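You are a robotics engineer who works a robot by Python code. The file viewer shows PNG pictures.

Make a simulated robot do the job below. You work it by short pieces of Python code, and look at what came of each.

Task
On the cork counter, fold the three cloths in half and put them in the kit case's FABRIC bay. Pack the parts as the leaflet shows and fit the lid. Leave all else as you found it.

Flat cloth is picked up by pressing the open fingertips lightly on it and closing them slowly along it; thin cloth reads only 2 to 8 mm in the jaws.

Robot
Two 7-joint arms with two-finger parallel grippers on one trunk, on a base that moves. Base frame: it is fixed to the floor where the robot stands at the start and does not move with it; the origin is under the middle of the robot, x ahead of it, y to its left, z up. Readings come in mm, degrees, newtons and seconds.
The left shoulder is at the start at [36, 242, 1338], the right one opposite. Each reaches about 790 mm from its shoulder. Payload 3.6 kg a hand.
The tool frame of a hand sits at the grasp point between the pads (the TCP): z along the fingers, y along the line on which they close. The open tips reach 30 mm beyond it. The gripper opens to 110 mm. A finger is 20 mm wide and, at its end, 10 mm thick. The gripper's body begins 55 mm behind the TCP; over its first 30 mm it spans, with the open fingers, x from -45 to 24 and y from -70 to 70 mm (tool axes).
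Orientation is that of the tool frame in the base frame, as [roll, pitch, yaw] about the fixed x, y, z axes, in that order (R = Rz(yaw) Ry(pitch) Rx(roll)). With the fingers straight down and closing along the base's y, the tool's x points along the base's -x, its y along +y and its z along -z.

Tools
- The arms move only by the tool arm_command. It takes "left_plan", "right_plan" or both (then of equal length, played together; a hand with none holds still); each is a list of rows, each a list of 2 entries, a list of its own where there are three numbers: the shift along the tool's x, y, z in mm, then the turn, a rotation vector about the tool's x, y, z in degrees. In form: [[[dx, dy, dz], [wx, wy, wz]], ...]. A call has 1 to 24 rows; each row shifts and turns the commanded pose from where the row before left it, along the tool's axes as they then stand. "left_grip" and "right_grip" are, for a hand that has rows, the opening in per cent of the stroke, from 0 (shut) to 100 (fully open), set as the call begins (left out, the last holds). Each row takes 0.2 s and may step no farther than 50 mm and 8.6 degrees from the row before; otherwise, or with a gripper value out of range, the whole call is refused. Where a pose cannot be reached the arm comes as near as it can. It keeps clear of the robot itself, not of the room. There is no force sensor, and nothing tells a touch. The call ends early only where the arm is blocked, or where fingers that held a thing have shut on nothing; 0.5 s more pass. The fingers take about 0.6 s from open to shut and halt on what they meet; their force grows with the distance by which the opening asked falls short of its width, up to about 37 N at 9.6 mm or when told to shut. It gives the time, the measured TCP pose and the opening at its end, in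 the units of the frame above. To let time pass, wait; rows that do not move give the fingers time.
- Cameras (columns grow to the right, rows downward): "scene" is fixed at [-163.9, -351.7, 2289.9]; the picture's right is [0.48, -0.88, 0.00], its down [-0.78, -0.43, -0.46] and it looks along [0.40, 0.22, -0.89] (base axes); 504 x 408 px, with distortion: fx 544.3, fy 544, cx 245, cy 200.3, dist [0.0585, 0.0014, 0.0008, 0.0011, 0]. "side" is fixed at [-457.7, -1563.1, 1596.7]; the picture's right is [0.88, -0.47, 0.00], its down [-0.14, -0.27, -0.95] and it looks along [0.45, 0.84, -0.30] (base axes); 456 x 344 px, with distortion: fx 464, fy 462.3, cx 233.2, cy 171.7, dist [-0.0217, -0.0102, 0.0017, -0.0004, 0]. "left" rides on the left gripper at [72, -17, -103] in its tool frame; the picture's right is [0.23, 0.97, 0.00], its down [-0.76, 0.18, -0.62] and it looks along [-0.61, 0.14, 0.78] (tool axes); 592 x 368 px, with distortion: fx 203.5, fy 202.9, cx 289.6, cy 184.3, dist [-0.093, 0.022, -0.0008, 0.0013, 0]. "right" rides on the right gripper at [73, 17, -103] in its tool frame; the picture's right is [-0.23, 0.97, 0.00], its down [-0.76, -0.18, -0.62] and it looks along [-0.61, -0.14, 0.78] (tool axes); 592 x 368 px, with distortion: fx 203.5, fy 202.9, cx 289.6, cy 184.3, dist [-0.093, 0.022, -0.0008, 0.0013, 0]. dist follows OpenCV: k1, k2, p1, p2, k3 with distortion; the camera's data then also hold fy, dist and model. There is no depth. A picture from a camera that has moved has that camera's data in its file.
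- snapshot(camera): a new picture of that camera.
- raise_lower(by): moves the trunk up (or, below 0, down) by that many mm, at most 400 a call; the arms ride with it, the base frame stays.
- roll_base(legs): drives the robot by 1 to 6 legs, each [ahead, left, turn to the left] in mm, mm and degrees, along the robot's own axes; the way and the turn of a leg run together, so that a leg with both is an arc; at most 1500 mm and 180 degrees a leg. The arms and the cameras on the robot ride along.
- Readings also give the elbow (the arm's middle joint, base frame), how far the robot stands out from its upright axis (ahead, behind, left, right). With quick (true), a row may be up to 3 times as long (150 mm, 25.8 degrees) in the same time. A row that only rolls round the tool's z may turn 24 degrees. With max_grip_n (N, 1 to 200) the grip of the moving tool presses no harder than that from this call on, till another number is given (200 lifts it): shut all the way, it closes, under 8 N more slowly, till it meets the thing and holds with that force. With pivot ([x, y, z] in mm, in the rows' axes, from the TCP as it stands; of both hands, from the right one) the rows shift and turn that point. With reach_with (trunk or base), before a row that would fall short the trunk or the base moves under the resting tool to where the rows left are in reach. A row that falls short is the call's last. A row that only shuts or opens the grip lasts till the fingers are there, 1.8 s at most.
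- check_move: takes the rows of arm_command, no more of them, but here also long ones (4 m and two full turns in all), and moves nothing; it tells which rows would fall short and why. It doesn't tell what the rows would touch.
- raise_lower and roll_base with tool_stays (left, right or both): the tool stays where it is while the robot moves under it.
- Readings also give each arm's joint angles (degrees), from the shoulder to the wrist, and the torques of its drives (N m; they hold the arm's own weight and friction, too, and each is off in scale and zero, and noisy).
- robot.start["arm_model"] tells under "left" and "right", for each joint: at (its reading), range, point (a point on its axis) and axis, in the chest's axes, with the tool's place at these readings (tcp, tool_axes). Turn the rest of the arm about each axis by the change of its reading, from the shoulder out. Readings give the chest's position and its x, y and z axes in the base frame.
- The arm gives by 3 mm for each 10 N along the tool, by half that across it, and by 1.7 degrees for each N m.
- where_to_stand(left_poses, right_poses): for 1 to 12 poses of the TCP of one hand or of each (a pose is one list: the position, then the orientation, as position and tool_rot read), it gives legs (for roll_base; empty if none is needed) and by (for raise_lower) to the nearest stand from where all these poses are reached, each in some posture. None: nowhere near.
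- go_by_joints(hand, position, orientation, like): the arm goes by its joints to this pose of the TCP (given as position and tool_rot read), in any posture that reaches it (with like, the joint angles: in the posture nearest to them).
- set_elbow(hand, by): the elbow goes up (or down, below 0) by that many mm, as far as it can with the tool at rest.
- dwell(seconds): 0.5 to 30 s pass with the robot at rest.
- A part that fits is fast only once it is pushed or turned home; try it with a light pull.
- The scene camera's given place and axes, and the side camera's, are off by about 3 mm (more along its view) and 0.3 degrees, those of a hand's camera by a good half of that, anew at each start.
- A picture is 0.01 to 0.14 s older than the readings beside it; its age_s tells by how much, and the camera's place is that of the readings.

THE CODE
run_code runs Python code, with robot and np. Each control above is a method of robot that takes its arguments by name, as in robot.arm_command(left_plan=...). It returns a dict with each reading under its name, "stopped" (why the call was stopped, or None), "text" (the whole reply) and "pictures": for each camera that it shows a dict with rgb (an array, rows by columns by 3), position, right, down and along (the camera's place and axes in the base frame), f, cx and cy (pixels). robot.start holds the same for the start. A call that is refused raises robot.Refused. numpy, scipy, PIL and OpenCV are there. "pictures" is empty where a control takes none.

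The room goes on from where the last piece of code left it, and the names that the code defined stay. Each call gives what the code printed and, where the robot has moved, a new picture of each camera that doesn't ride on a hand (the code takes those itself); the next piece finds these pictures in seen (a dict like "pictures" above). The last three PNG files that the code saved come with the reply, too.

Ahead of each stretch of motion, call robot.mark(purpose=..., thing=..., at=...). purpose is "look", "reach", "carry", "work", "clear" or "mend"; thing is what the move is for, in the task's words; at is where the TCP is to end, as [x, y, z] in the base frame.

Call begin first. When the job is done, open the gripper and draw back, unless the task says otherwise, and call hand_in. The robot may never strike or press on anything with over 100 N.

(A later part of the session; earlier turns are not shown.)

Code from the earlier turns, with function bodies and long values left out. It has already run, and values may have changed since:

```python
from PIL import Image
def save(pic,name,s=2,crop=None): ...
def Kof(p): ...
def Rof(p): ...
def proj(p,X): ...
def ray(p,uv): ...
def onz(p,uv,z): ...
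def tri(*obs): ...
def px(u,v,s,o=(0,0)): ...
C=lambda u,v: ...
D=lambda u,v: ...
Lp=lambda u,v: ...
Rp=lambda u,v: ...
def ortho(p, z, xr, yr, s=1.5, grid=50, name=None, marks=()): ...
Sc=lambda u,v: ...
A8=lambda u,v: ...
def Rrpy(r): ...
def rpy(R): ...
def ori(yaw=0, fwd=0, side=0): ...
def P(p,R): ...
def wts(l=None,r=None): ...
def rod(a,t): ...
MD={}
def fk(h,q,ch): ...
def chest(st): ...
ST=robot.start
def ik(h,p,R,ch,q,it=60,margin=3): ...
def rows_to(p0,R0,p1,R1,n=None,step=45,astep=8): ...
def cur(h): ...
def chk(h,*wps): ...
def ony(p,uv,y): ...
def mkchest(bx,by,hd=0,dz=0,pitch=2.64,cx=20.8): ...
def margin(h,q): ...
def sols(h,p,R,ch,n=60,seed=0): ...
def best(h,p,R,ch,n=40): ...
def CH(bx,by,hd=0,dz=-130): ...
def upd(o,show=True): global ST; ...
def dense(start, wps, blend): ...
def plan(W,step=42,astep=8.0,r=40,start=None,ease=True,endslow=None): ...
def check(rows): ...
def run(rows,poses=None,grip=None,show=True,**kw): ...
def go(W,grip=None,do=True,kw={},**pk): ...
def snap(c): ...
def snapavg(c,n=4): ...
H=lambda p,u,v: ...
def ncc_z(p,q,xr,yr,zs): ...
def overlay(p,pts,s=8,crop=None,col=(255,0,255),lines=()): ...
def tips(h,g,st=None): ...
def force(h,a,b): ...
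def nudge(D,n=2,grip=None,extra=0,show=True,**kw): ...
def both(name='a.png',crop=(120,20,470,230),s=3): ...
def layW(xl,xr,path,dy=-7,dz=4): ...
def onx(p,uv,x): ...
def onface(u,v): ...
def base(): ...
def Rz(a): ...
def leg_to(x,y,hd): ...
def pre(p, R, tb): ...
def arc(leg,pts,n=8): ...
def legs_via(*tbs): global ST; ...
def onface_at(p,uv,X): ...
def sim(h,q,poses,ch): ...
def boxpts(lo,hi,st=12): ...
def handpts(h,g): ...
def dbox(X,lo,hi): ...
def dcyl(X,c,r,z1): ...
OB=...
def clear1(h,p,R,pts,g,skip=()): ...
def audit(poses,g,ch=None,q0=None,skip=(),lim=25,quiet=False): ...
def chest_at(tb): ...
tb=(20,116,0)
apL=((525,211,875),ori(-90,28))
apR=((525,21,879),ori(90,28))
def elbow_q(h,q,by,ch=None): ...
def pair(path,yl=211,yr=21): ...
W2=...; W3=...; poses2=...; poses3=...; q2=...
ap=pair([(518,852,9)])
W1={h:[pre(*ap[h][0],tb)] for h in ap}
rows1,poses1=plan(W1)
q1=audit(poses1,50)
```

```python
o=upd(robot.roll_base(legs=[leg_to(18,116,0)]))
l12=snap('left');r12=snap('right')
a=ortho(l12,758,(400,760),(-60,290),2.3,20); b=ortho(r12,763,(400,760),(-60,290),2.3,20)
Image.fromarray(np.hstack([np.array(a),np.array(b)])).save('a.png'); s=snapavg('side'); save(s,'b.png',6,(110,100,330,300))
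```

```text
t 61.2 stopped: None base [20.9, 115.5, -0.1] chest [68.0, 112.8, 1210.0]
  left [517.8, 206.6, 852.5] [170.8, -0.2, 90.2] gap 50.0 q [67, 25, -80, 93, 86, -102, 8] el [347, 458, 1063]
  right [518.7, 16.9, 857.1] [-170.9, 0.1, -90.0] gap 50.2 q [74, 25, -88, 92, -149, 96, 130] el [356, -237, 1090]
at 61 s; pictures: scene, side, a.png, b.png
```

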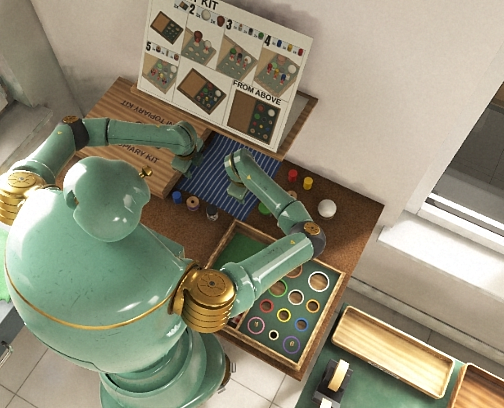

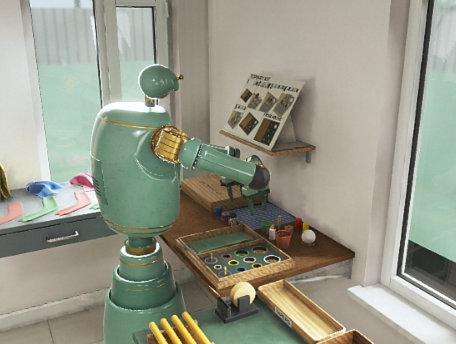

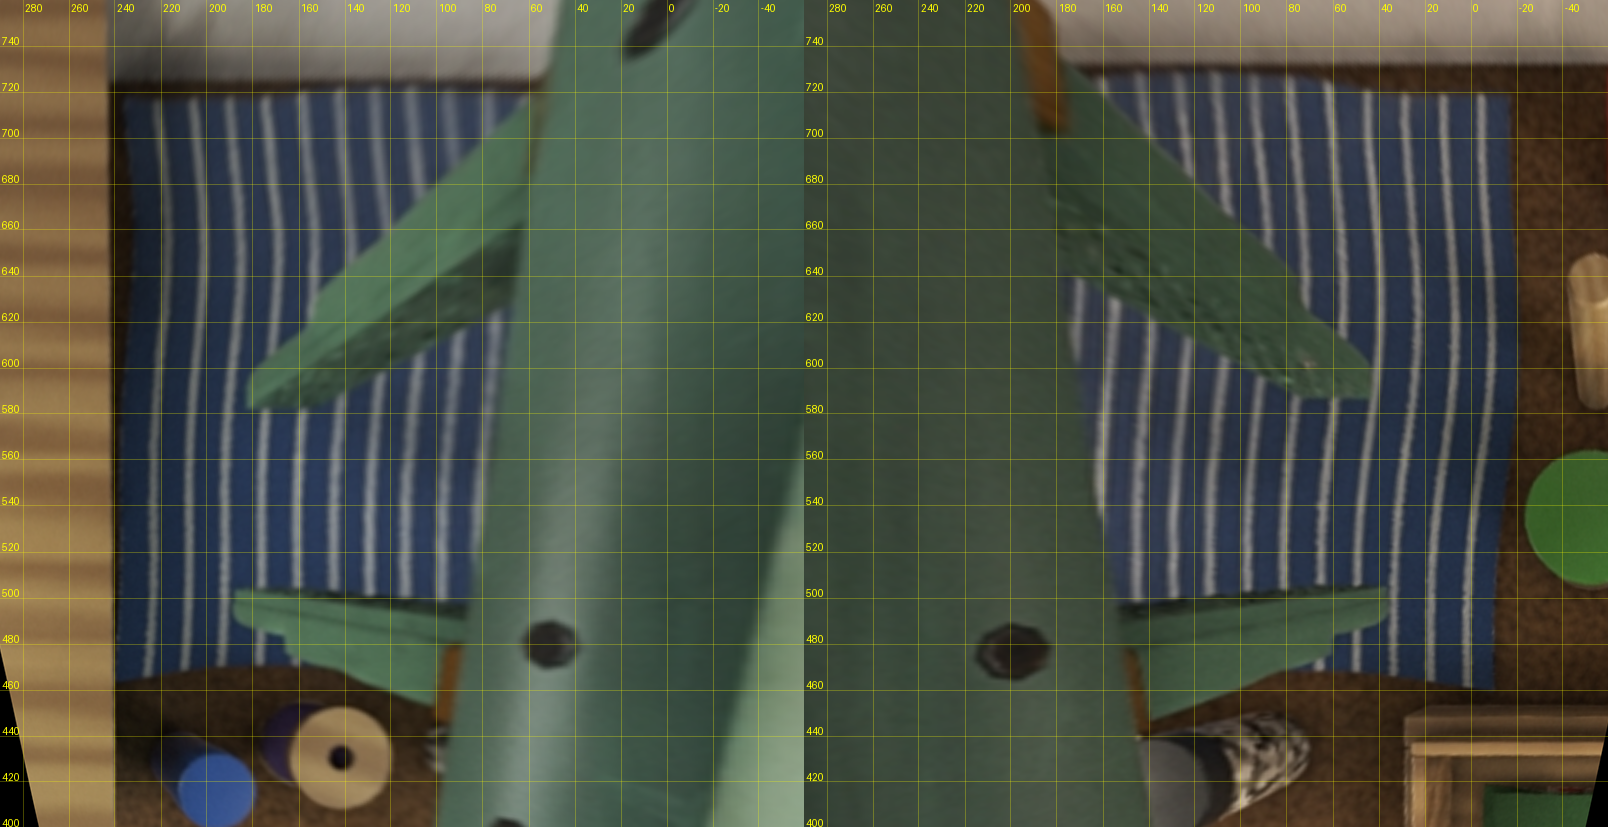

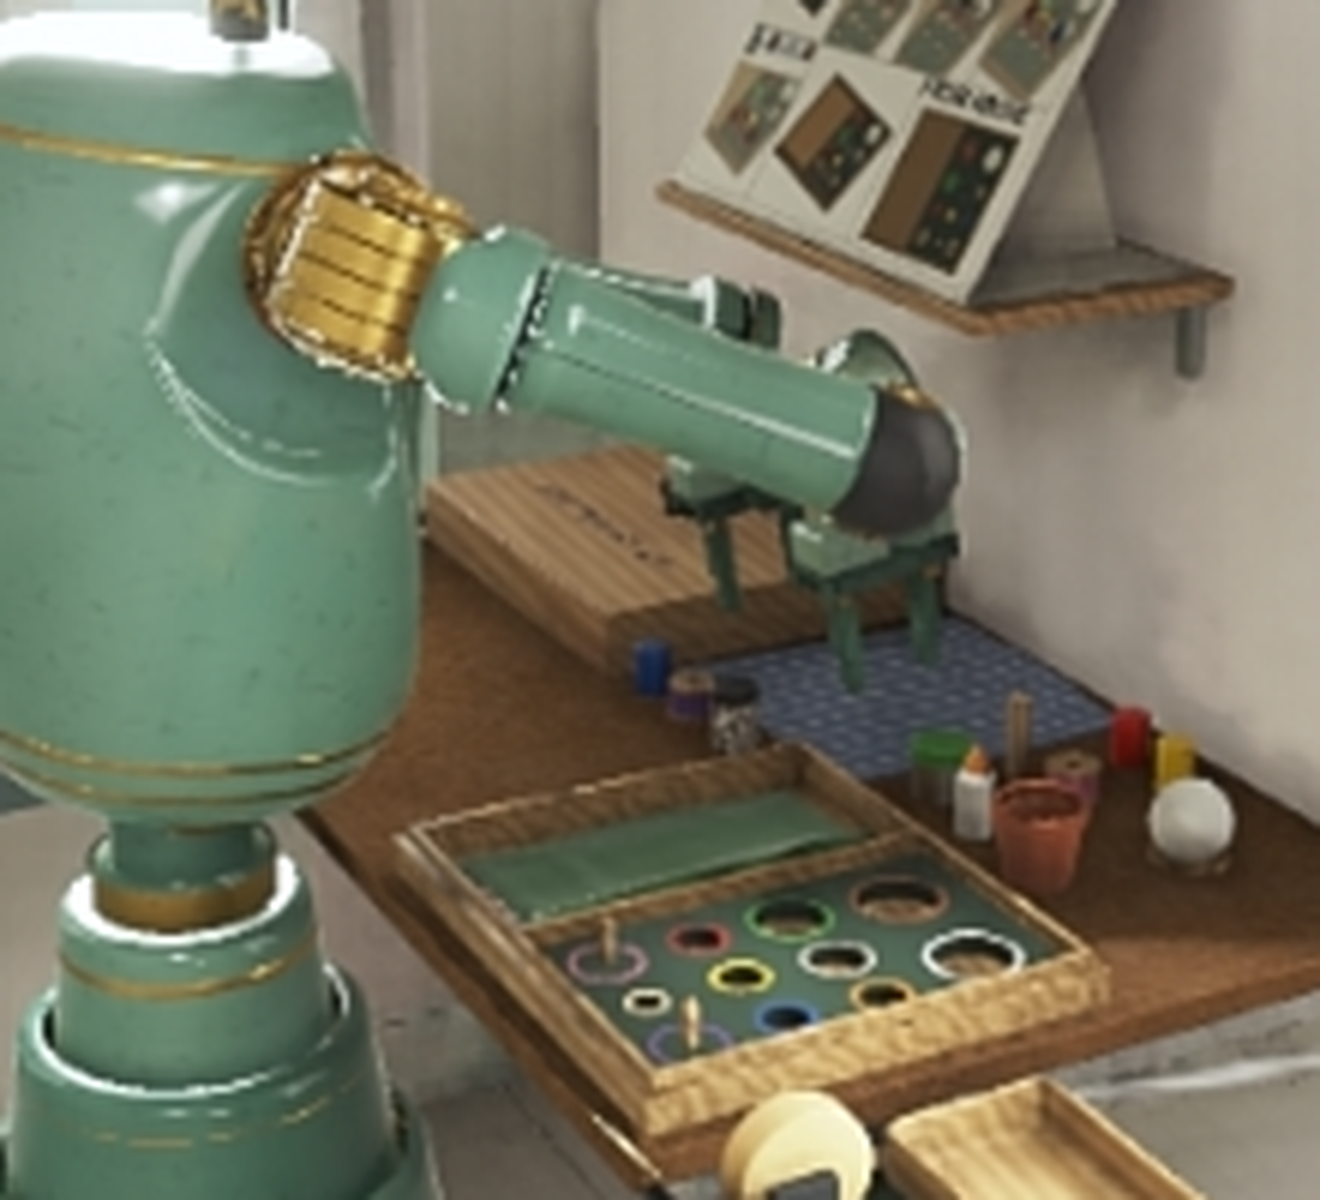

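```python
W2={'left':[((594,205,812),ori(-90,0)),((596,205,788.5),ori(-90))],'right':[((592,10.5,816),ori(90,0)),((594.5,10.5,792.5),ori(90))]}
rows2,poses2=plan(W2,step=24,r=14,endslow=[.5,.25,.12]); q2=audit(poses2,50,lim=35)
A0=ST
if check(rows2): run(rows2,poses2)
print(force('left',A0,ST),force('right',A0,ST))
l,r=both()
```

```text
left n 8 err 0.1 margins [102, 29, 68, 43, 74, 63, 148] end q [67, 6, -75, 45, 88, -92, -24] el [364, 359, 1058] | [(('shelf', 'wrist'), 26, 0), (('lid', 'fing'), 33, 0), (('lid', 'body'), 35, 7)]
right n 8 err 0.1 margins [97, 31, 60, 45, 17, 69, 44] end q [71, 8, -85, 47, -136, 88, 105] el [369, -146, 1073] | [(('shelf', 'wrist'), 22, 0), (('shelf', 'fore'), 28, 3), (('green', 'fing'), 30, 2), (('dowel', 'body'), 35, 7)]
check 8 rows: every row is in reach
t 62.9 stopped: None base [20.6, 115.3, -0.1] chest [66.0, 113.0, 1210.5]
  left [595.7, 205.7, 793.9] [179.6, 0.0, 90.1] gap 49.6 q [68, 7, -75, 46, 88, -92, -23] el [364, 362, 1059]
  right [593.5, 10.4, 796.0] [-179.8, -0.1, -90.0] gap 49.8 q [72, 9, -85, 48, -136, 88, 105] el [369, -148, 1074]
[-2.4  3.3  8.9] [-2.3 -1.8  6.5]
at 63 s; pictures: scene, side, a.png
```

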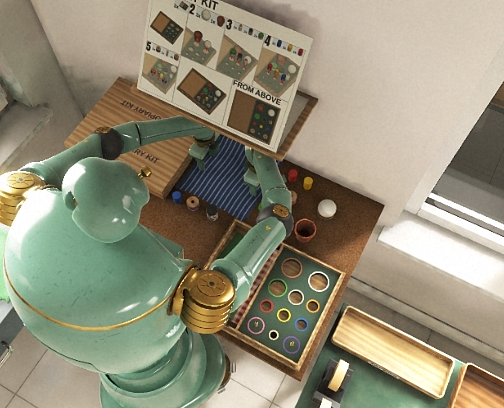

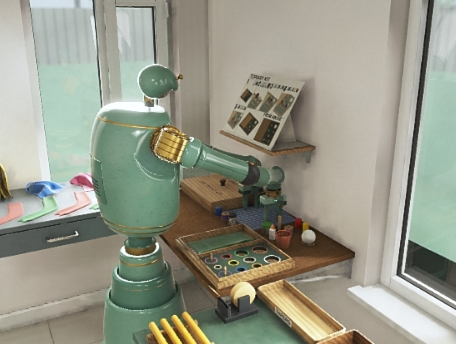

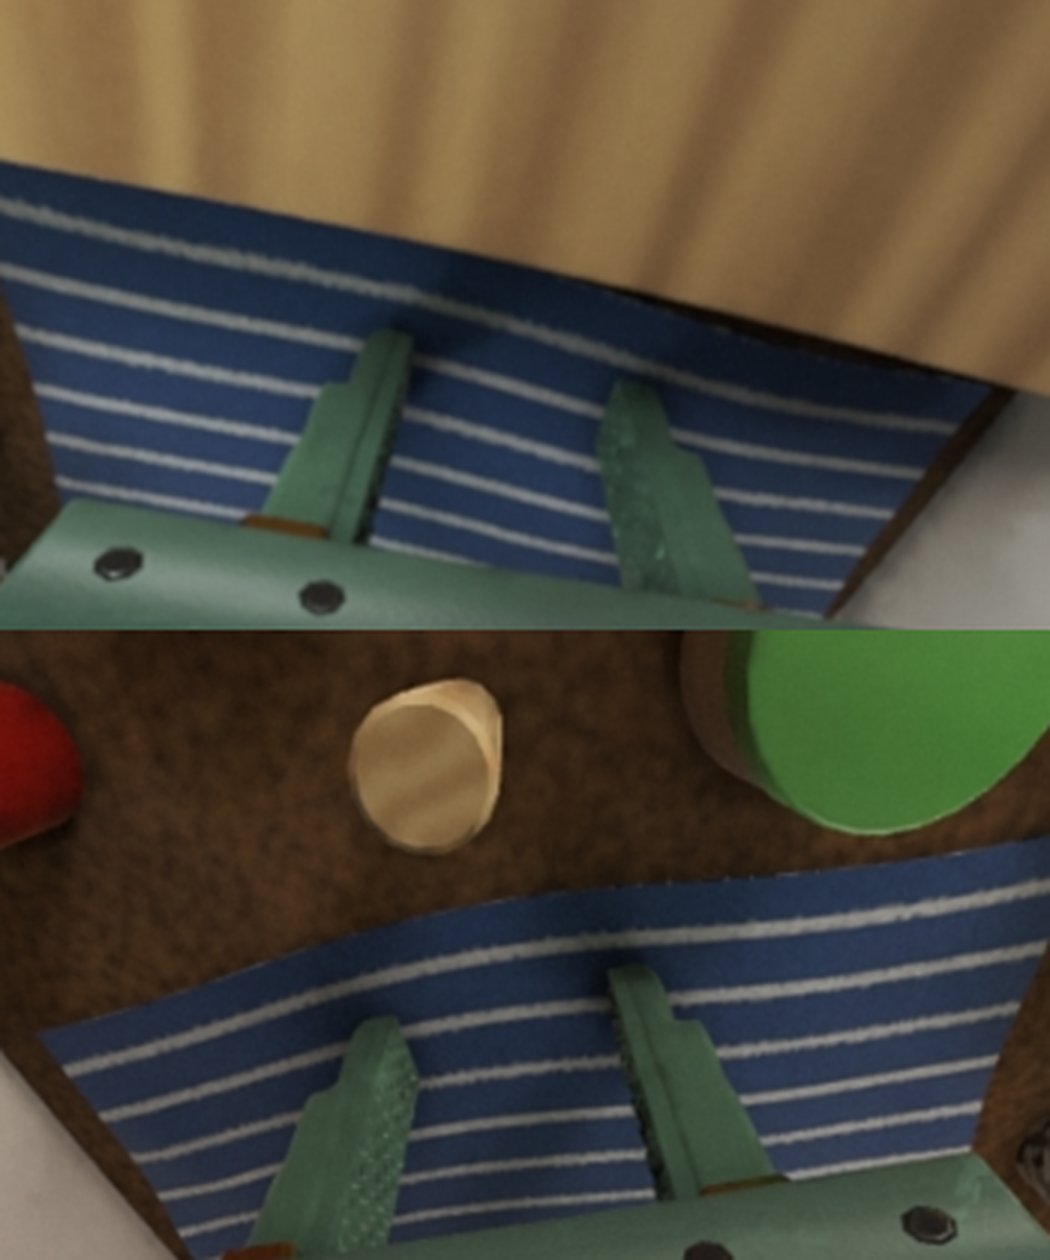

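```python
robot.mark(purpose='work',thing='blue cloth',at=[596,205,793])
o=nudge({'left':(0,0,1.5),'right':(0,0,0)},n=1,grip={'left':0,'right':0},extra=3,max_grip_n=30)
l,r=both()
W3={'left':[((590,205.5,845),ori(-90,3)),((512,205.5,866),ori(-90,20)),((490,205.5,945),ori(-90,24)),((425,205.5,968),ori(-90,8))],
    'right':[((588,10.5,847),ori(90,3)),((510,10.5,868),ori(90,20)),((488,10.5,947),ori(90,24)),((423,10.5,970),ori(90,8))]}
rows3,poses3=plan(W3,step=22,r=22); q3=audit(poses3,9,lim=35); check(rows3)
```

```text
left moved [ 2.1 -1.   0. ] at [597.8, 204.7, 793.9] [179.7, 0.1, 89.9] gap 2.1 dF [ 3.9 -2.3 -2. ]
right moved [1.6 0.6 0.4] at [595.1, 11.0, 796.4] [-179.6, 0.2, -89.8] gap 6.5 dF [ 3.8  2.7 -1.6]
left n 14 err 0.2 margins [90, 31, 66, 23, 55, 45, 135] end q [80, 31, -81, 121, 109, -119, 37] el [359, 491, 1127] | [(('shelf', 'wrist'), 19, 4), (('shelf', 'body'), 20, 11), (('shelf', 'fore'), 26, 2), (('lid', 'fing'), 34, 2)]
right n 14 err 0.2 margins [86, 34, 56, 22, 2, 51, 30] end q [84, 33, -86, 122, -146, 113, 140] el [356, -276, 1148] | [(('shelf', 'fore'), 16, 2), (('shelf', 'wrist'), 18, 4), (('shelf', 'body'), 19, 11), (('leaflet', 'fore'), 34, 2)]
check 14 rows: every row is in reach
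at 65 s; pictures: scene, side, a.png
```

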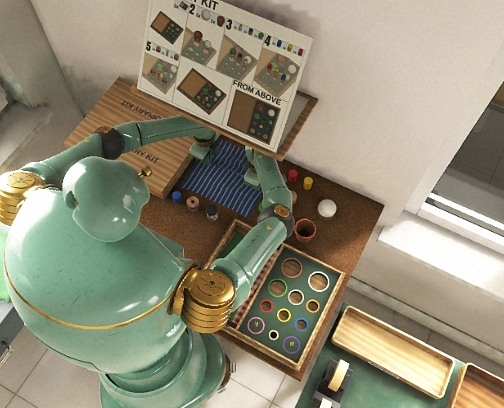

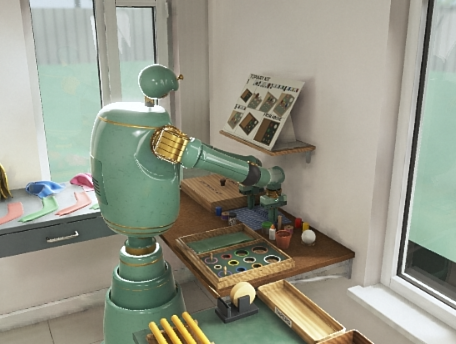

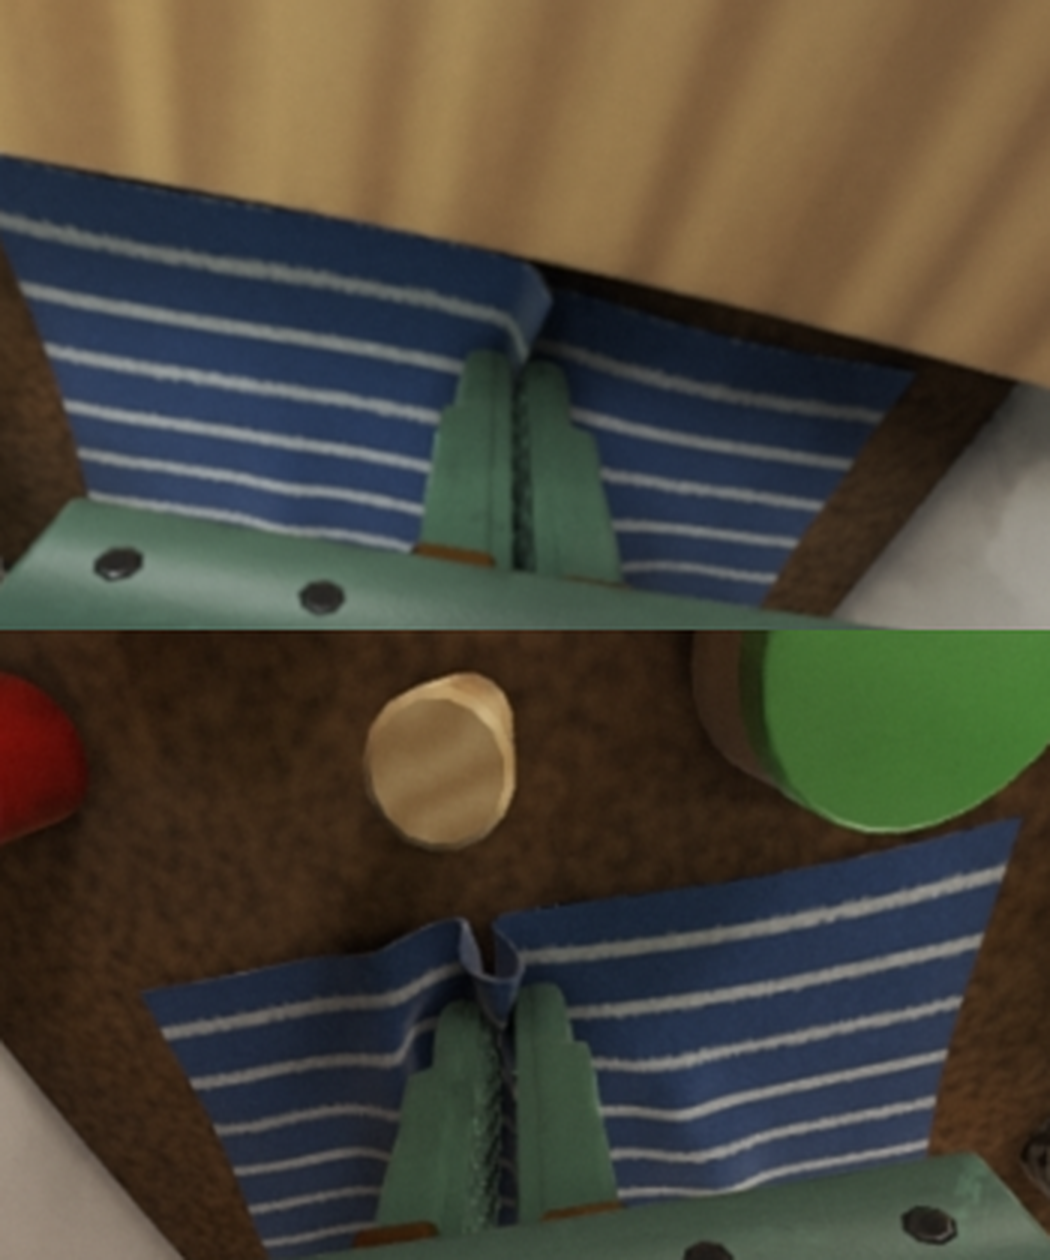

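```python
l=snapavg('left');r=snapavg('right')
a=ortho(l,762,(440,760),(100,280),3.2,20); b=ortho(r,766,(440,760),(-50,130),3.2,20)
Image.fromarray(np.clip(np.hstack([np.array(a),np.array(b)])*1.5,0,255).astype('u1')).save('a.png')
save(np.clip(np.hstack([l['rgb'][80:220,230:360],r['rgb'][80:220,220:350]])*1.7,0,255).astype('u1'),'b.png',6)
s=snapavg('scene'); save(np.clip(s['rgb']*1.5,0,255).astype('u1'),'c.png',11,(175,125,295,230))
```

```text
at 65 s; pictures: a.png, b.png, c.png
```

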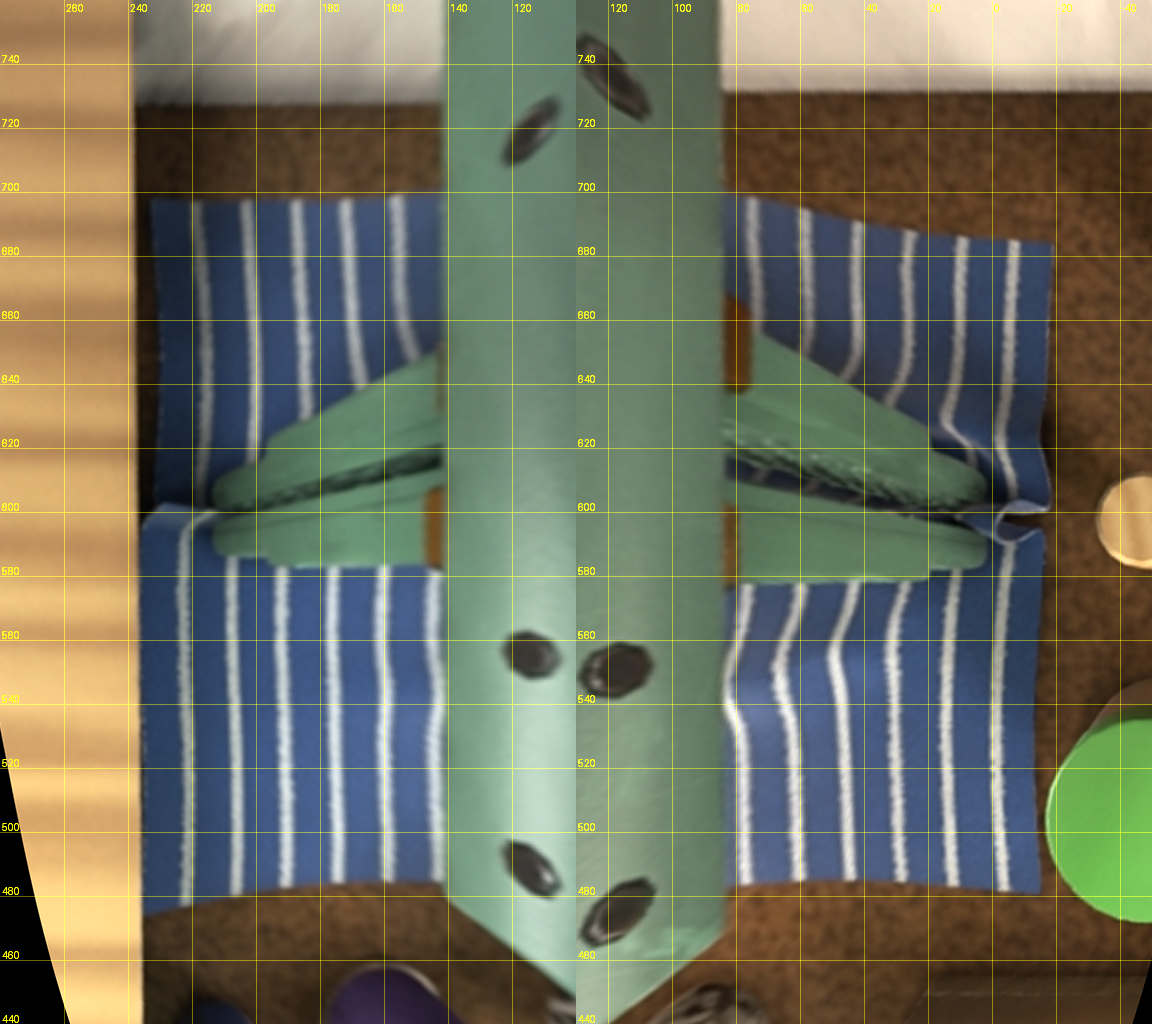

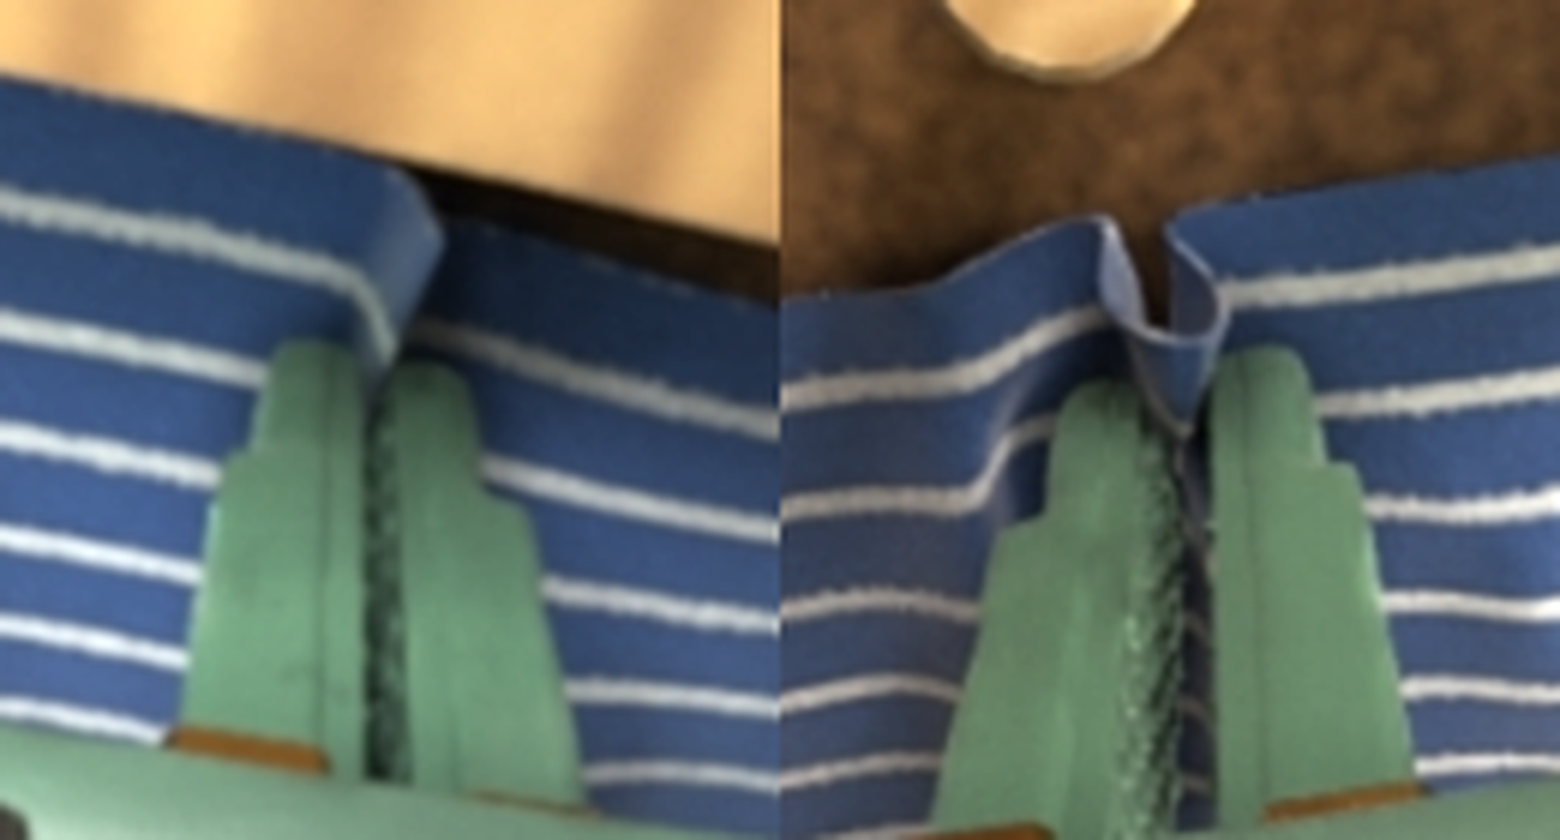

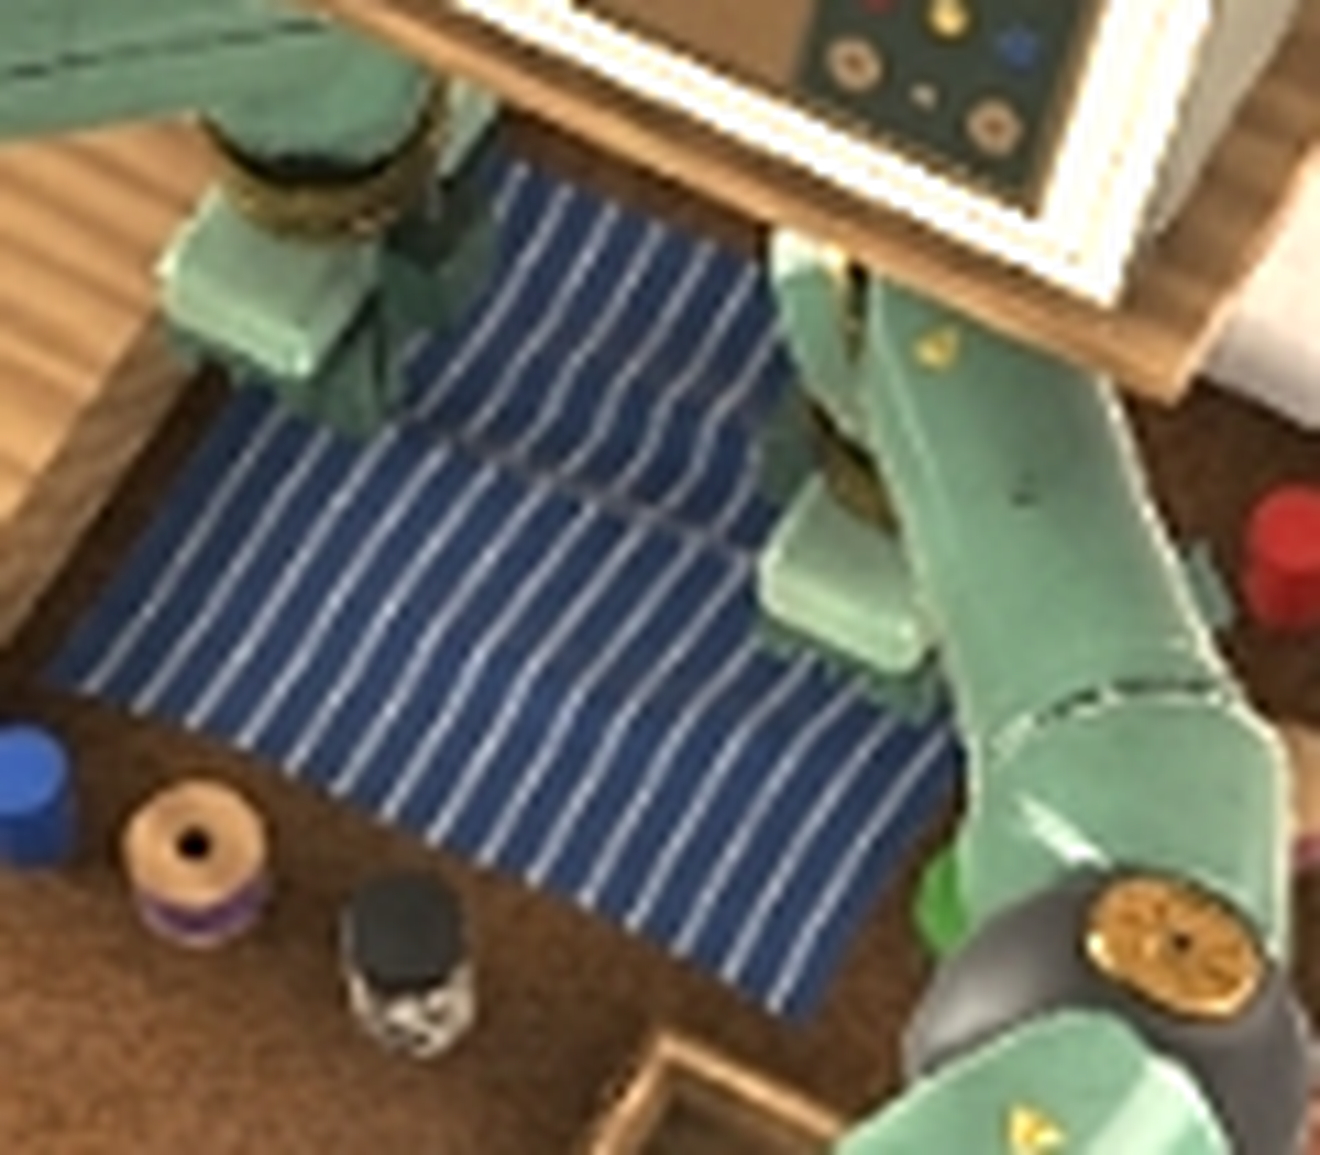

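```python
W3={'left':[((592,204.7,845),ori(-90,3)),((514,204.7,866),ori(-90,20)),((492,204.7,945),ori(-90,24))],
    'right':[((589,11,847),ori(90,3)),((511,11,868),ori(90,20)),((489,11,947),ori(90,24))]}
rows3,poses3=plan(W3,step=20,r=22); q3=audit(poses3,9,lim=35)
if check(rows3): run(rows3,poses3)
l,r=both(crop=(100,0,500,240),s=2.5); s=snapavg('side'); save(s,'b.png',8,(170,130,330,280))
```

```text
left n 12 err 0.2 margins [97, 31, 66, 29, 74, 50, 144] end q [73, 30, -80, 115, 84, -114, 28] el [350, 486, 1096] | [(('shelf', 'wrist'), 20, 4), (('shelf', 'fore'), 25, 3), (('shelf', 'body'), 25, 11), (('lid', 'fing'), 34, 0)]
right n 12 err 0.1 margins [88, 33, 56, 27, 2, 60, 29] end q [82, 32, -90, 117, -162, 104, 143] el [355, -272, 1136] | [(('shelf', 'fore'), 16, 2), (('shelf', 'wrist'), 18, 4), (('shelf', 'body'), 23, 11), (('leaflet', 'wrist'), 34, 4), (('leaflet', 'fore'), 35, 3)]
check 12 rows: every row is in reach
t 67.5 stopped: None base [20.7, 115.3, -0.1] chest [68.3, 113.1, 1210.7]
  left [491.5, 204.7, 941.5] [156.5, 0.0, 90.1] gap 2.1 q [72, 30, -79, 115, 84, -114, 28] el [349, 485, 1093]
  right [489.0, 11.3, 943.9] [-156.5, 0.0, -90.4] gap 2.3 q [84, 32, -92, 116, -160, 102, 145] el [357, -271, 1142]
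at 68 s; pictures: scene, side, a.png, b.png
```

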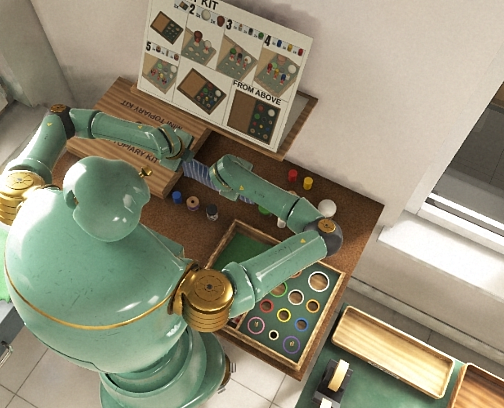

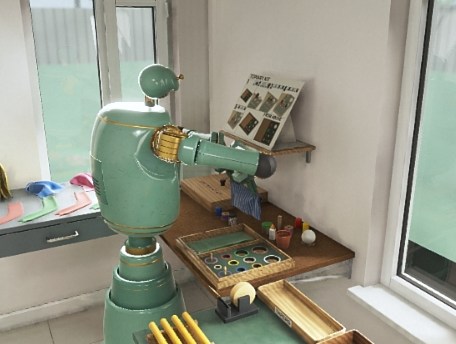

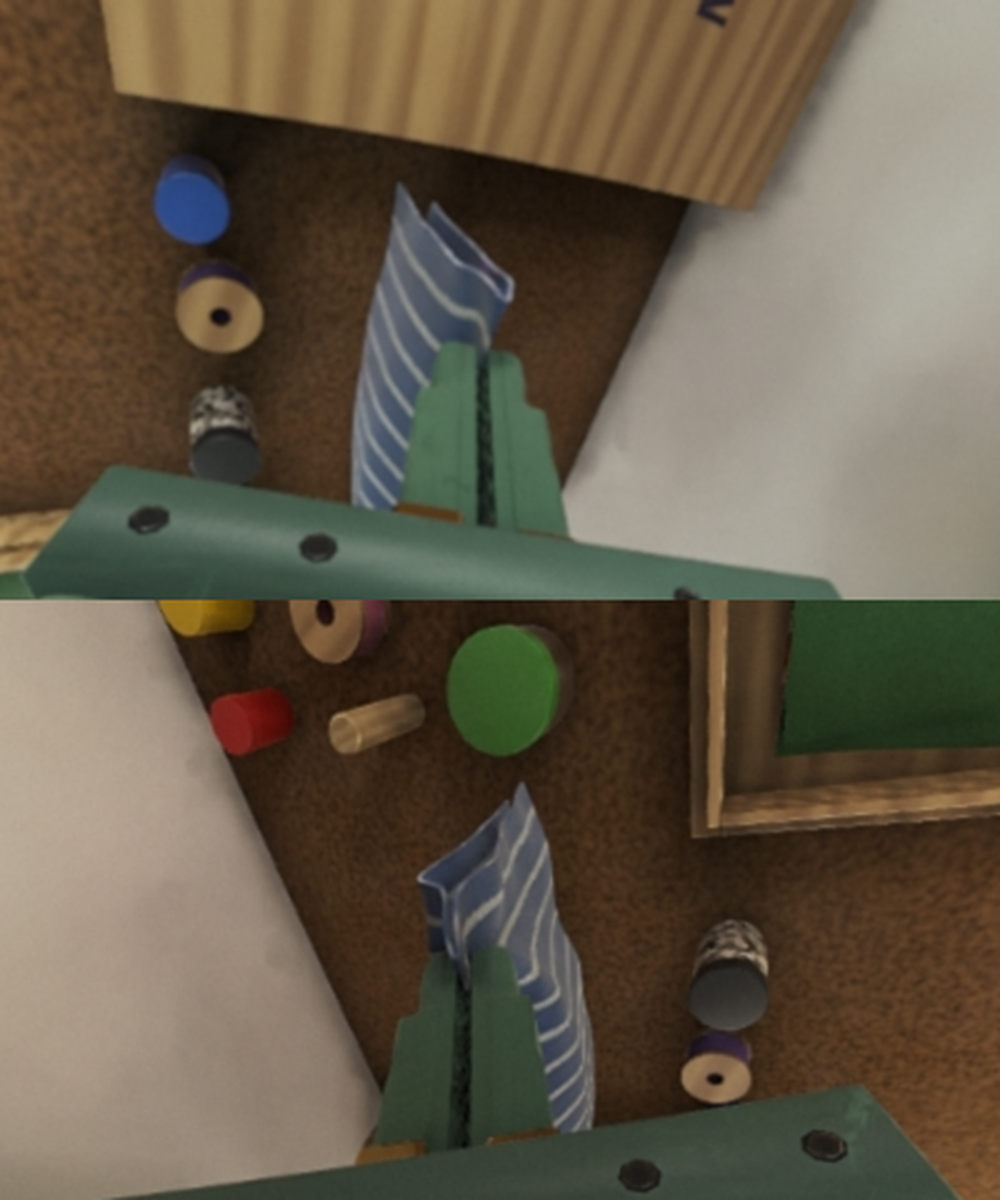

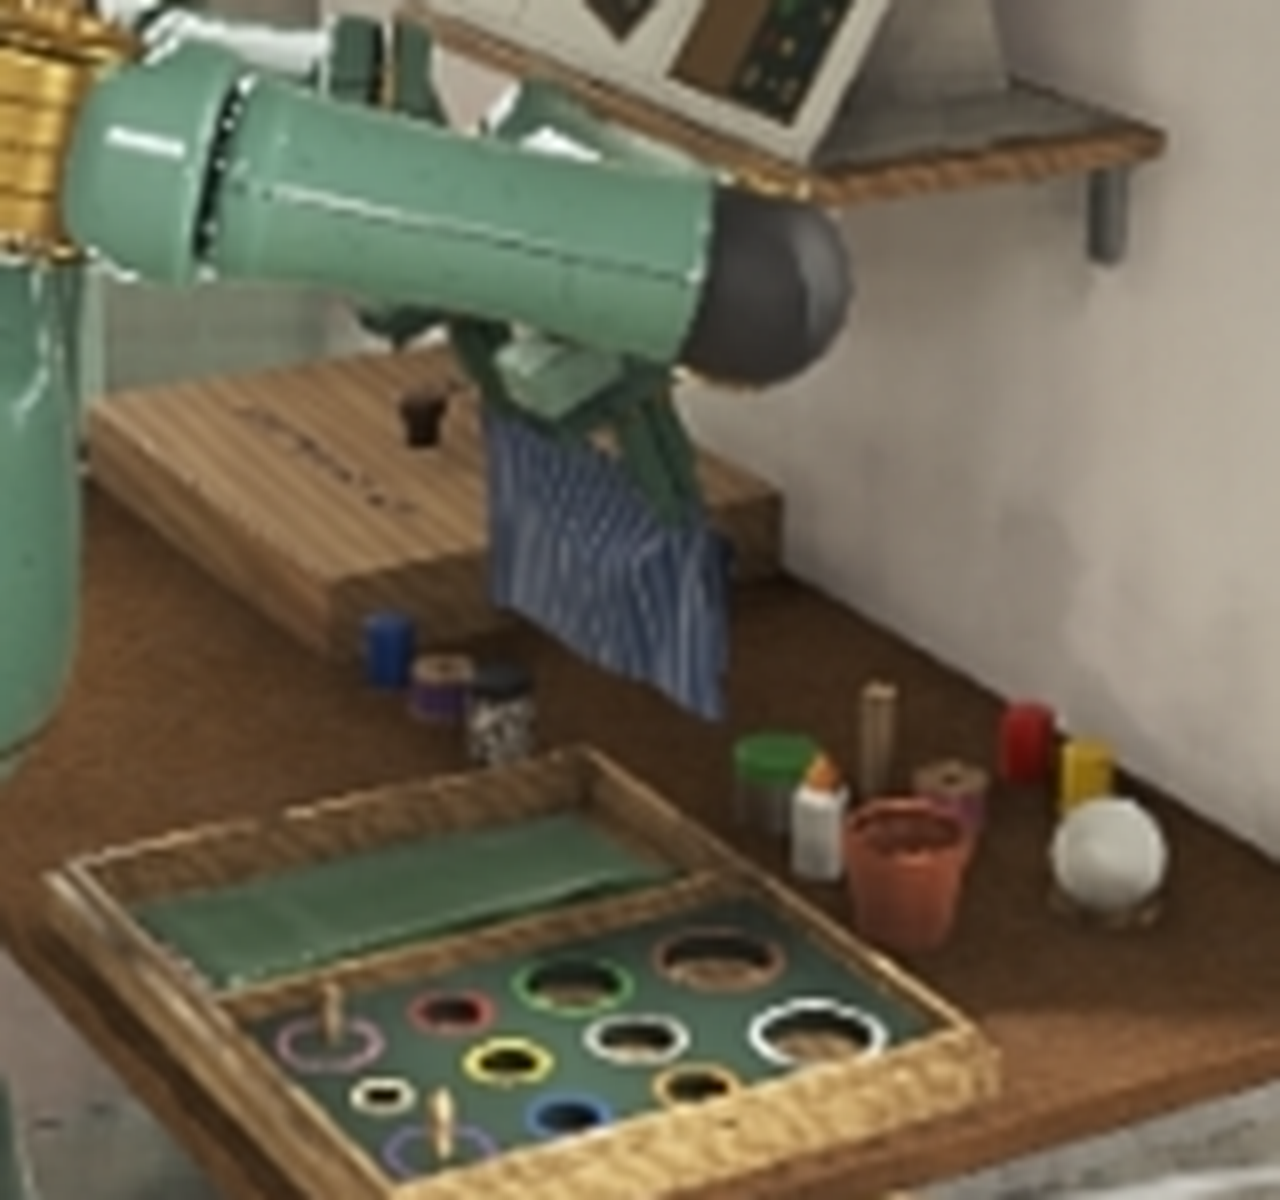

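```python
robot.mark(purpose='carry',thing='blue cloth',at=[201,-113,820])
W3={'left':[((468,210,972),ori(-90,22)),((412,250,978),ori(-90,0))],
    'right':[((465,16.3,974),ori(90,22)),((409,56.3,980),ori(90,0))]}
rows3,poses3=plan(W3,step=24,r=15,astep=6); q3=audit(poses3,9,lim=35)
if check(rows3):
    o=run(rows3,poses3)
    if not o['stopped']:
        o=upd(robot.roll_base(legs=[leg_to(-100,-35,0)]))
        def spin(c0,c1,n=6,half=96.8):
            W={'left':[],'right':[]}
            for i in range(1,n+1):
                s=i/n; c=np.array(c0)*(1-s)+np.array(c1)*s; a=90*s; u=Rz(a)@[0,1,0]
                W['left'].append((c+u*half+[0,4*s,-1-s],ori(-90+a))); W['right'].append((c-u*half+[0,-4*s,1+s],ori(90+a)))
            return W
        c0=(cur('left')[0]+cur('right')[0])/2
        W4=spin(c0,(298,36,952))
        rows4,poses4=plan(W4,step=24,astep=7.5,r=10); q4=audit(poses4,3,lim=35); check(rows4)
l,r=both(crop=(100,0,500,240),s=2.5)
```

```text
left n 6 err 0.0 margins [89, 54, 68, 22, 44, 44, 138] end q [81, 39, -79, 122, 120, -120, 32] el [340, 529, 1139] | [(('shelf', 'body'), 7, 1), (('leaflet', 'body'), 25, 1)]
right n 6 err 0.0 margins [83, 47, 55, 23, 5, 48, 27] end q [86, 24, -85, 115, -138, 116, 141] el [377, -231, 1154] | [(('shelf', 'body'), 9, 1), (('leaflet', 'body'), 25, 1)]
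check 6 rows: every row is in reach
t 69.6 stopped: None base [20.7, 115.3, -0.1] chest [68.2, 113.0, 1210.7]
  left [411.7, 249.8, 978.0] [179.9, 0.1, 90.1] gap 2.1 q [81, 40, -80, 122, 119, -118, 32] el [340, 530, 1142]
  right [408.6, 56.3, 979.8] [-179.7, 0.0, -89.8] gap 2.5 q [86, 24, -85, 115, -138, 116, 141] el [377, -231, 1152]
t 71.7 stopped: None base [-96.2, -31.4, -0.3] chest [-50.6, -35.4, 1210.6]
  left [292.9, 102.3, 978.1] [179.8, 0.1, 90.1] gap 2.1 q [81, 40, -80, 122, 119, -118, 32] el [221, 382, 1142]
  right [290.5, -91.2, 980.2] [-179.8, 0.0, -89.7] gap 2.5 q [86, 24, -85, 115, -138, 116, 141] el [259, -378, 1152]
left n 13 err 0.3 margins [81, 50, 49, 8, 45, 46, 32] end q [89, 27, -98, 133, 110, -104, 140] el [257, 323, 1165] | []
right n 13 err 0.2 margins [76, 19, 49, 31, 27, 49, 36] end q [94, -4, -98, 68, -120, 98, 42] el [277, -229, 1186] | [(('shelf', 'cam'), 23, 11)]
check 13 rows: every row is in reach
at 72 s; pictures: scene, side, a.png
```

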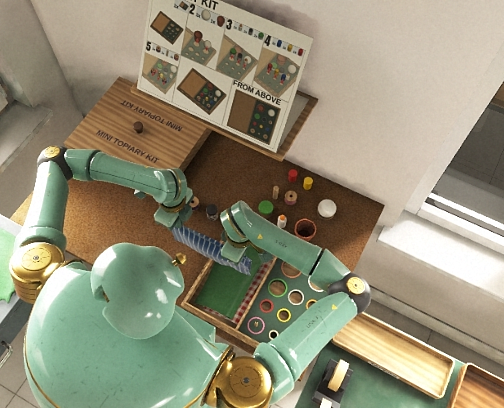

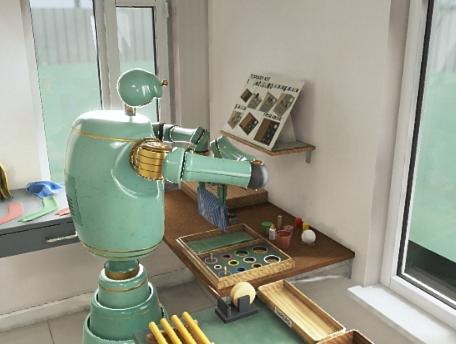

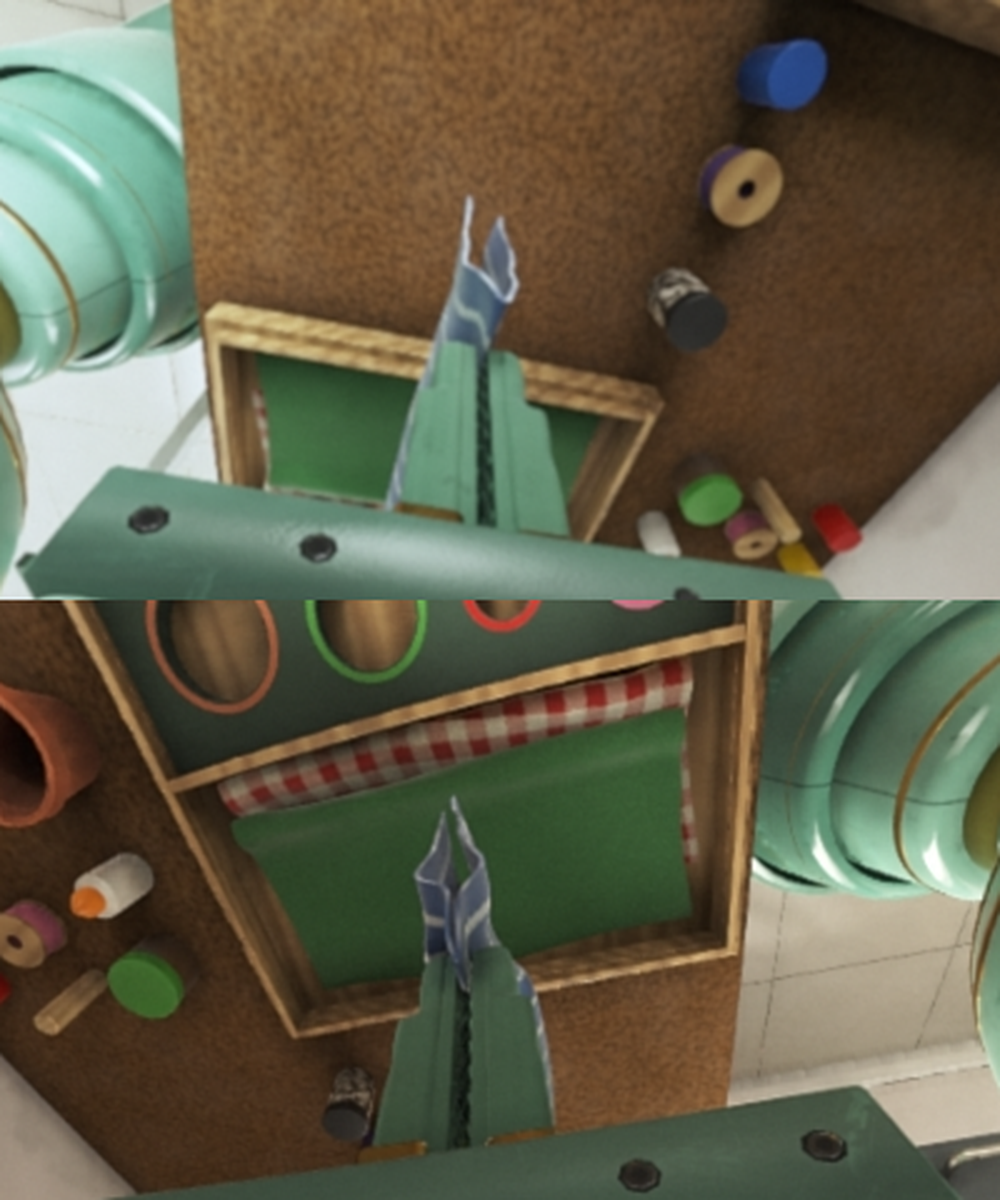

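```python
W4=spin(c0,(298,32,945))
W5=layW(201.5,395,[(32,905,0),(-25,897,0),(-80,858,10),(-117,819,17)],dy=-8,dz=3)
W5['right'][-1]=((395,-127,822),ori(180,0,22))
rows4,poses4=plan(W4,step=24,astep=7.5,r=10); run(rows4,poses4)
rows5,poses5=plan(W5,step=20,r=15); audit(poses5,3,lim=20)
if check(rows5): run(rows5,poses5)
l,r=both(crop=(60,0,540,240),s=2.8)
```

```text
t 75.7 stopped: None base [-96.0, -31.1, -0.3] chest [-49.6, -34.3, 1210.2]
  left [203.0, 36.5, 942.8] [180.0, 0.2, 180.0] gap 2.1 q [88, 26, -98, 132, 108, -104, 140] el [259, 319, 1159]
  right [395.4, 29.2, 947.3] [179.8, 0.4, 0.2] gap 2.3 q [93, -3, -98, 68, -120, 98, 41] el [278, -231, 1183]
left n 12 err 0.2 margins [83, 8, 37, 13, 54, 53, 29] end q [75, -15, -110, 82, 110, -111, 139] el [240, 101, 1088] | [(('div', 'fing'), 17, 11)]
right n 12 err 0.2 margins [78, 20, 47, 58, 40, 68, 128] end q [71, 31, -90, 85, -116, 67, 33] el [222, -413, 1084] | [(('div', 'fing'), 13, 11)]
check 12 rows: every row is in reach
t 78.8 stopped: None base [-96.0, -31.1, -0.3] chest [-49.7, -34.5, 1210.2]
  left [202.6, -116.7, 819.5] [162.9, 0.6, -179.8] gap 2.1 q [75, -15, -110, 83, 110, -111, 140] el [240, 101, 1089]
  right [394.0, -127.3, 820.3] [-158.0, 0.2, -0.1] gap 2.3 q [71, 31, -91, 85, -115, 66, 33] el [222, -414, 1085]
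at 79 s; pictures: scene, side, a.png
```

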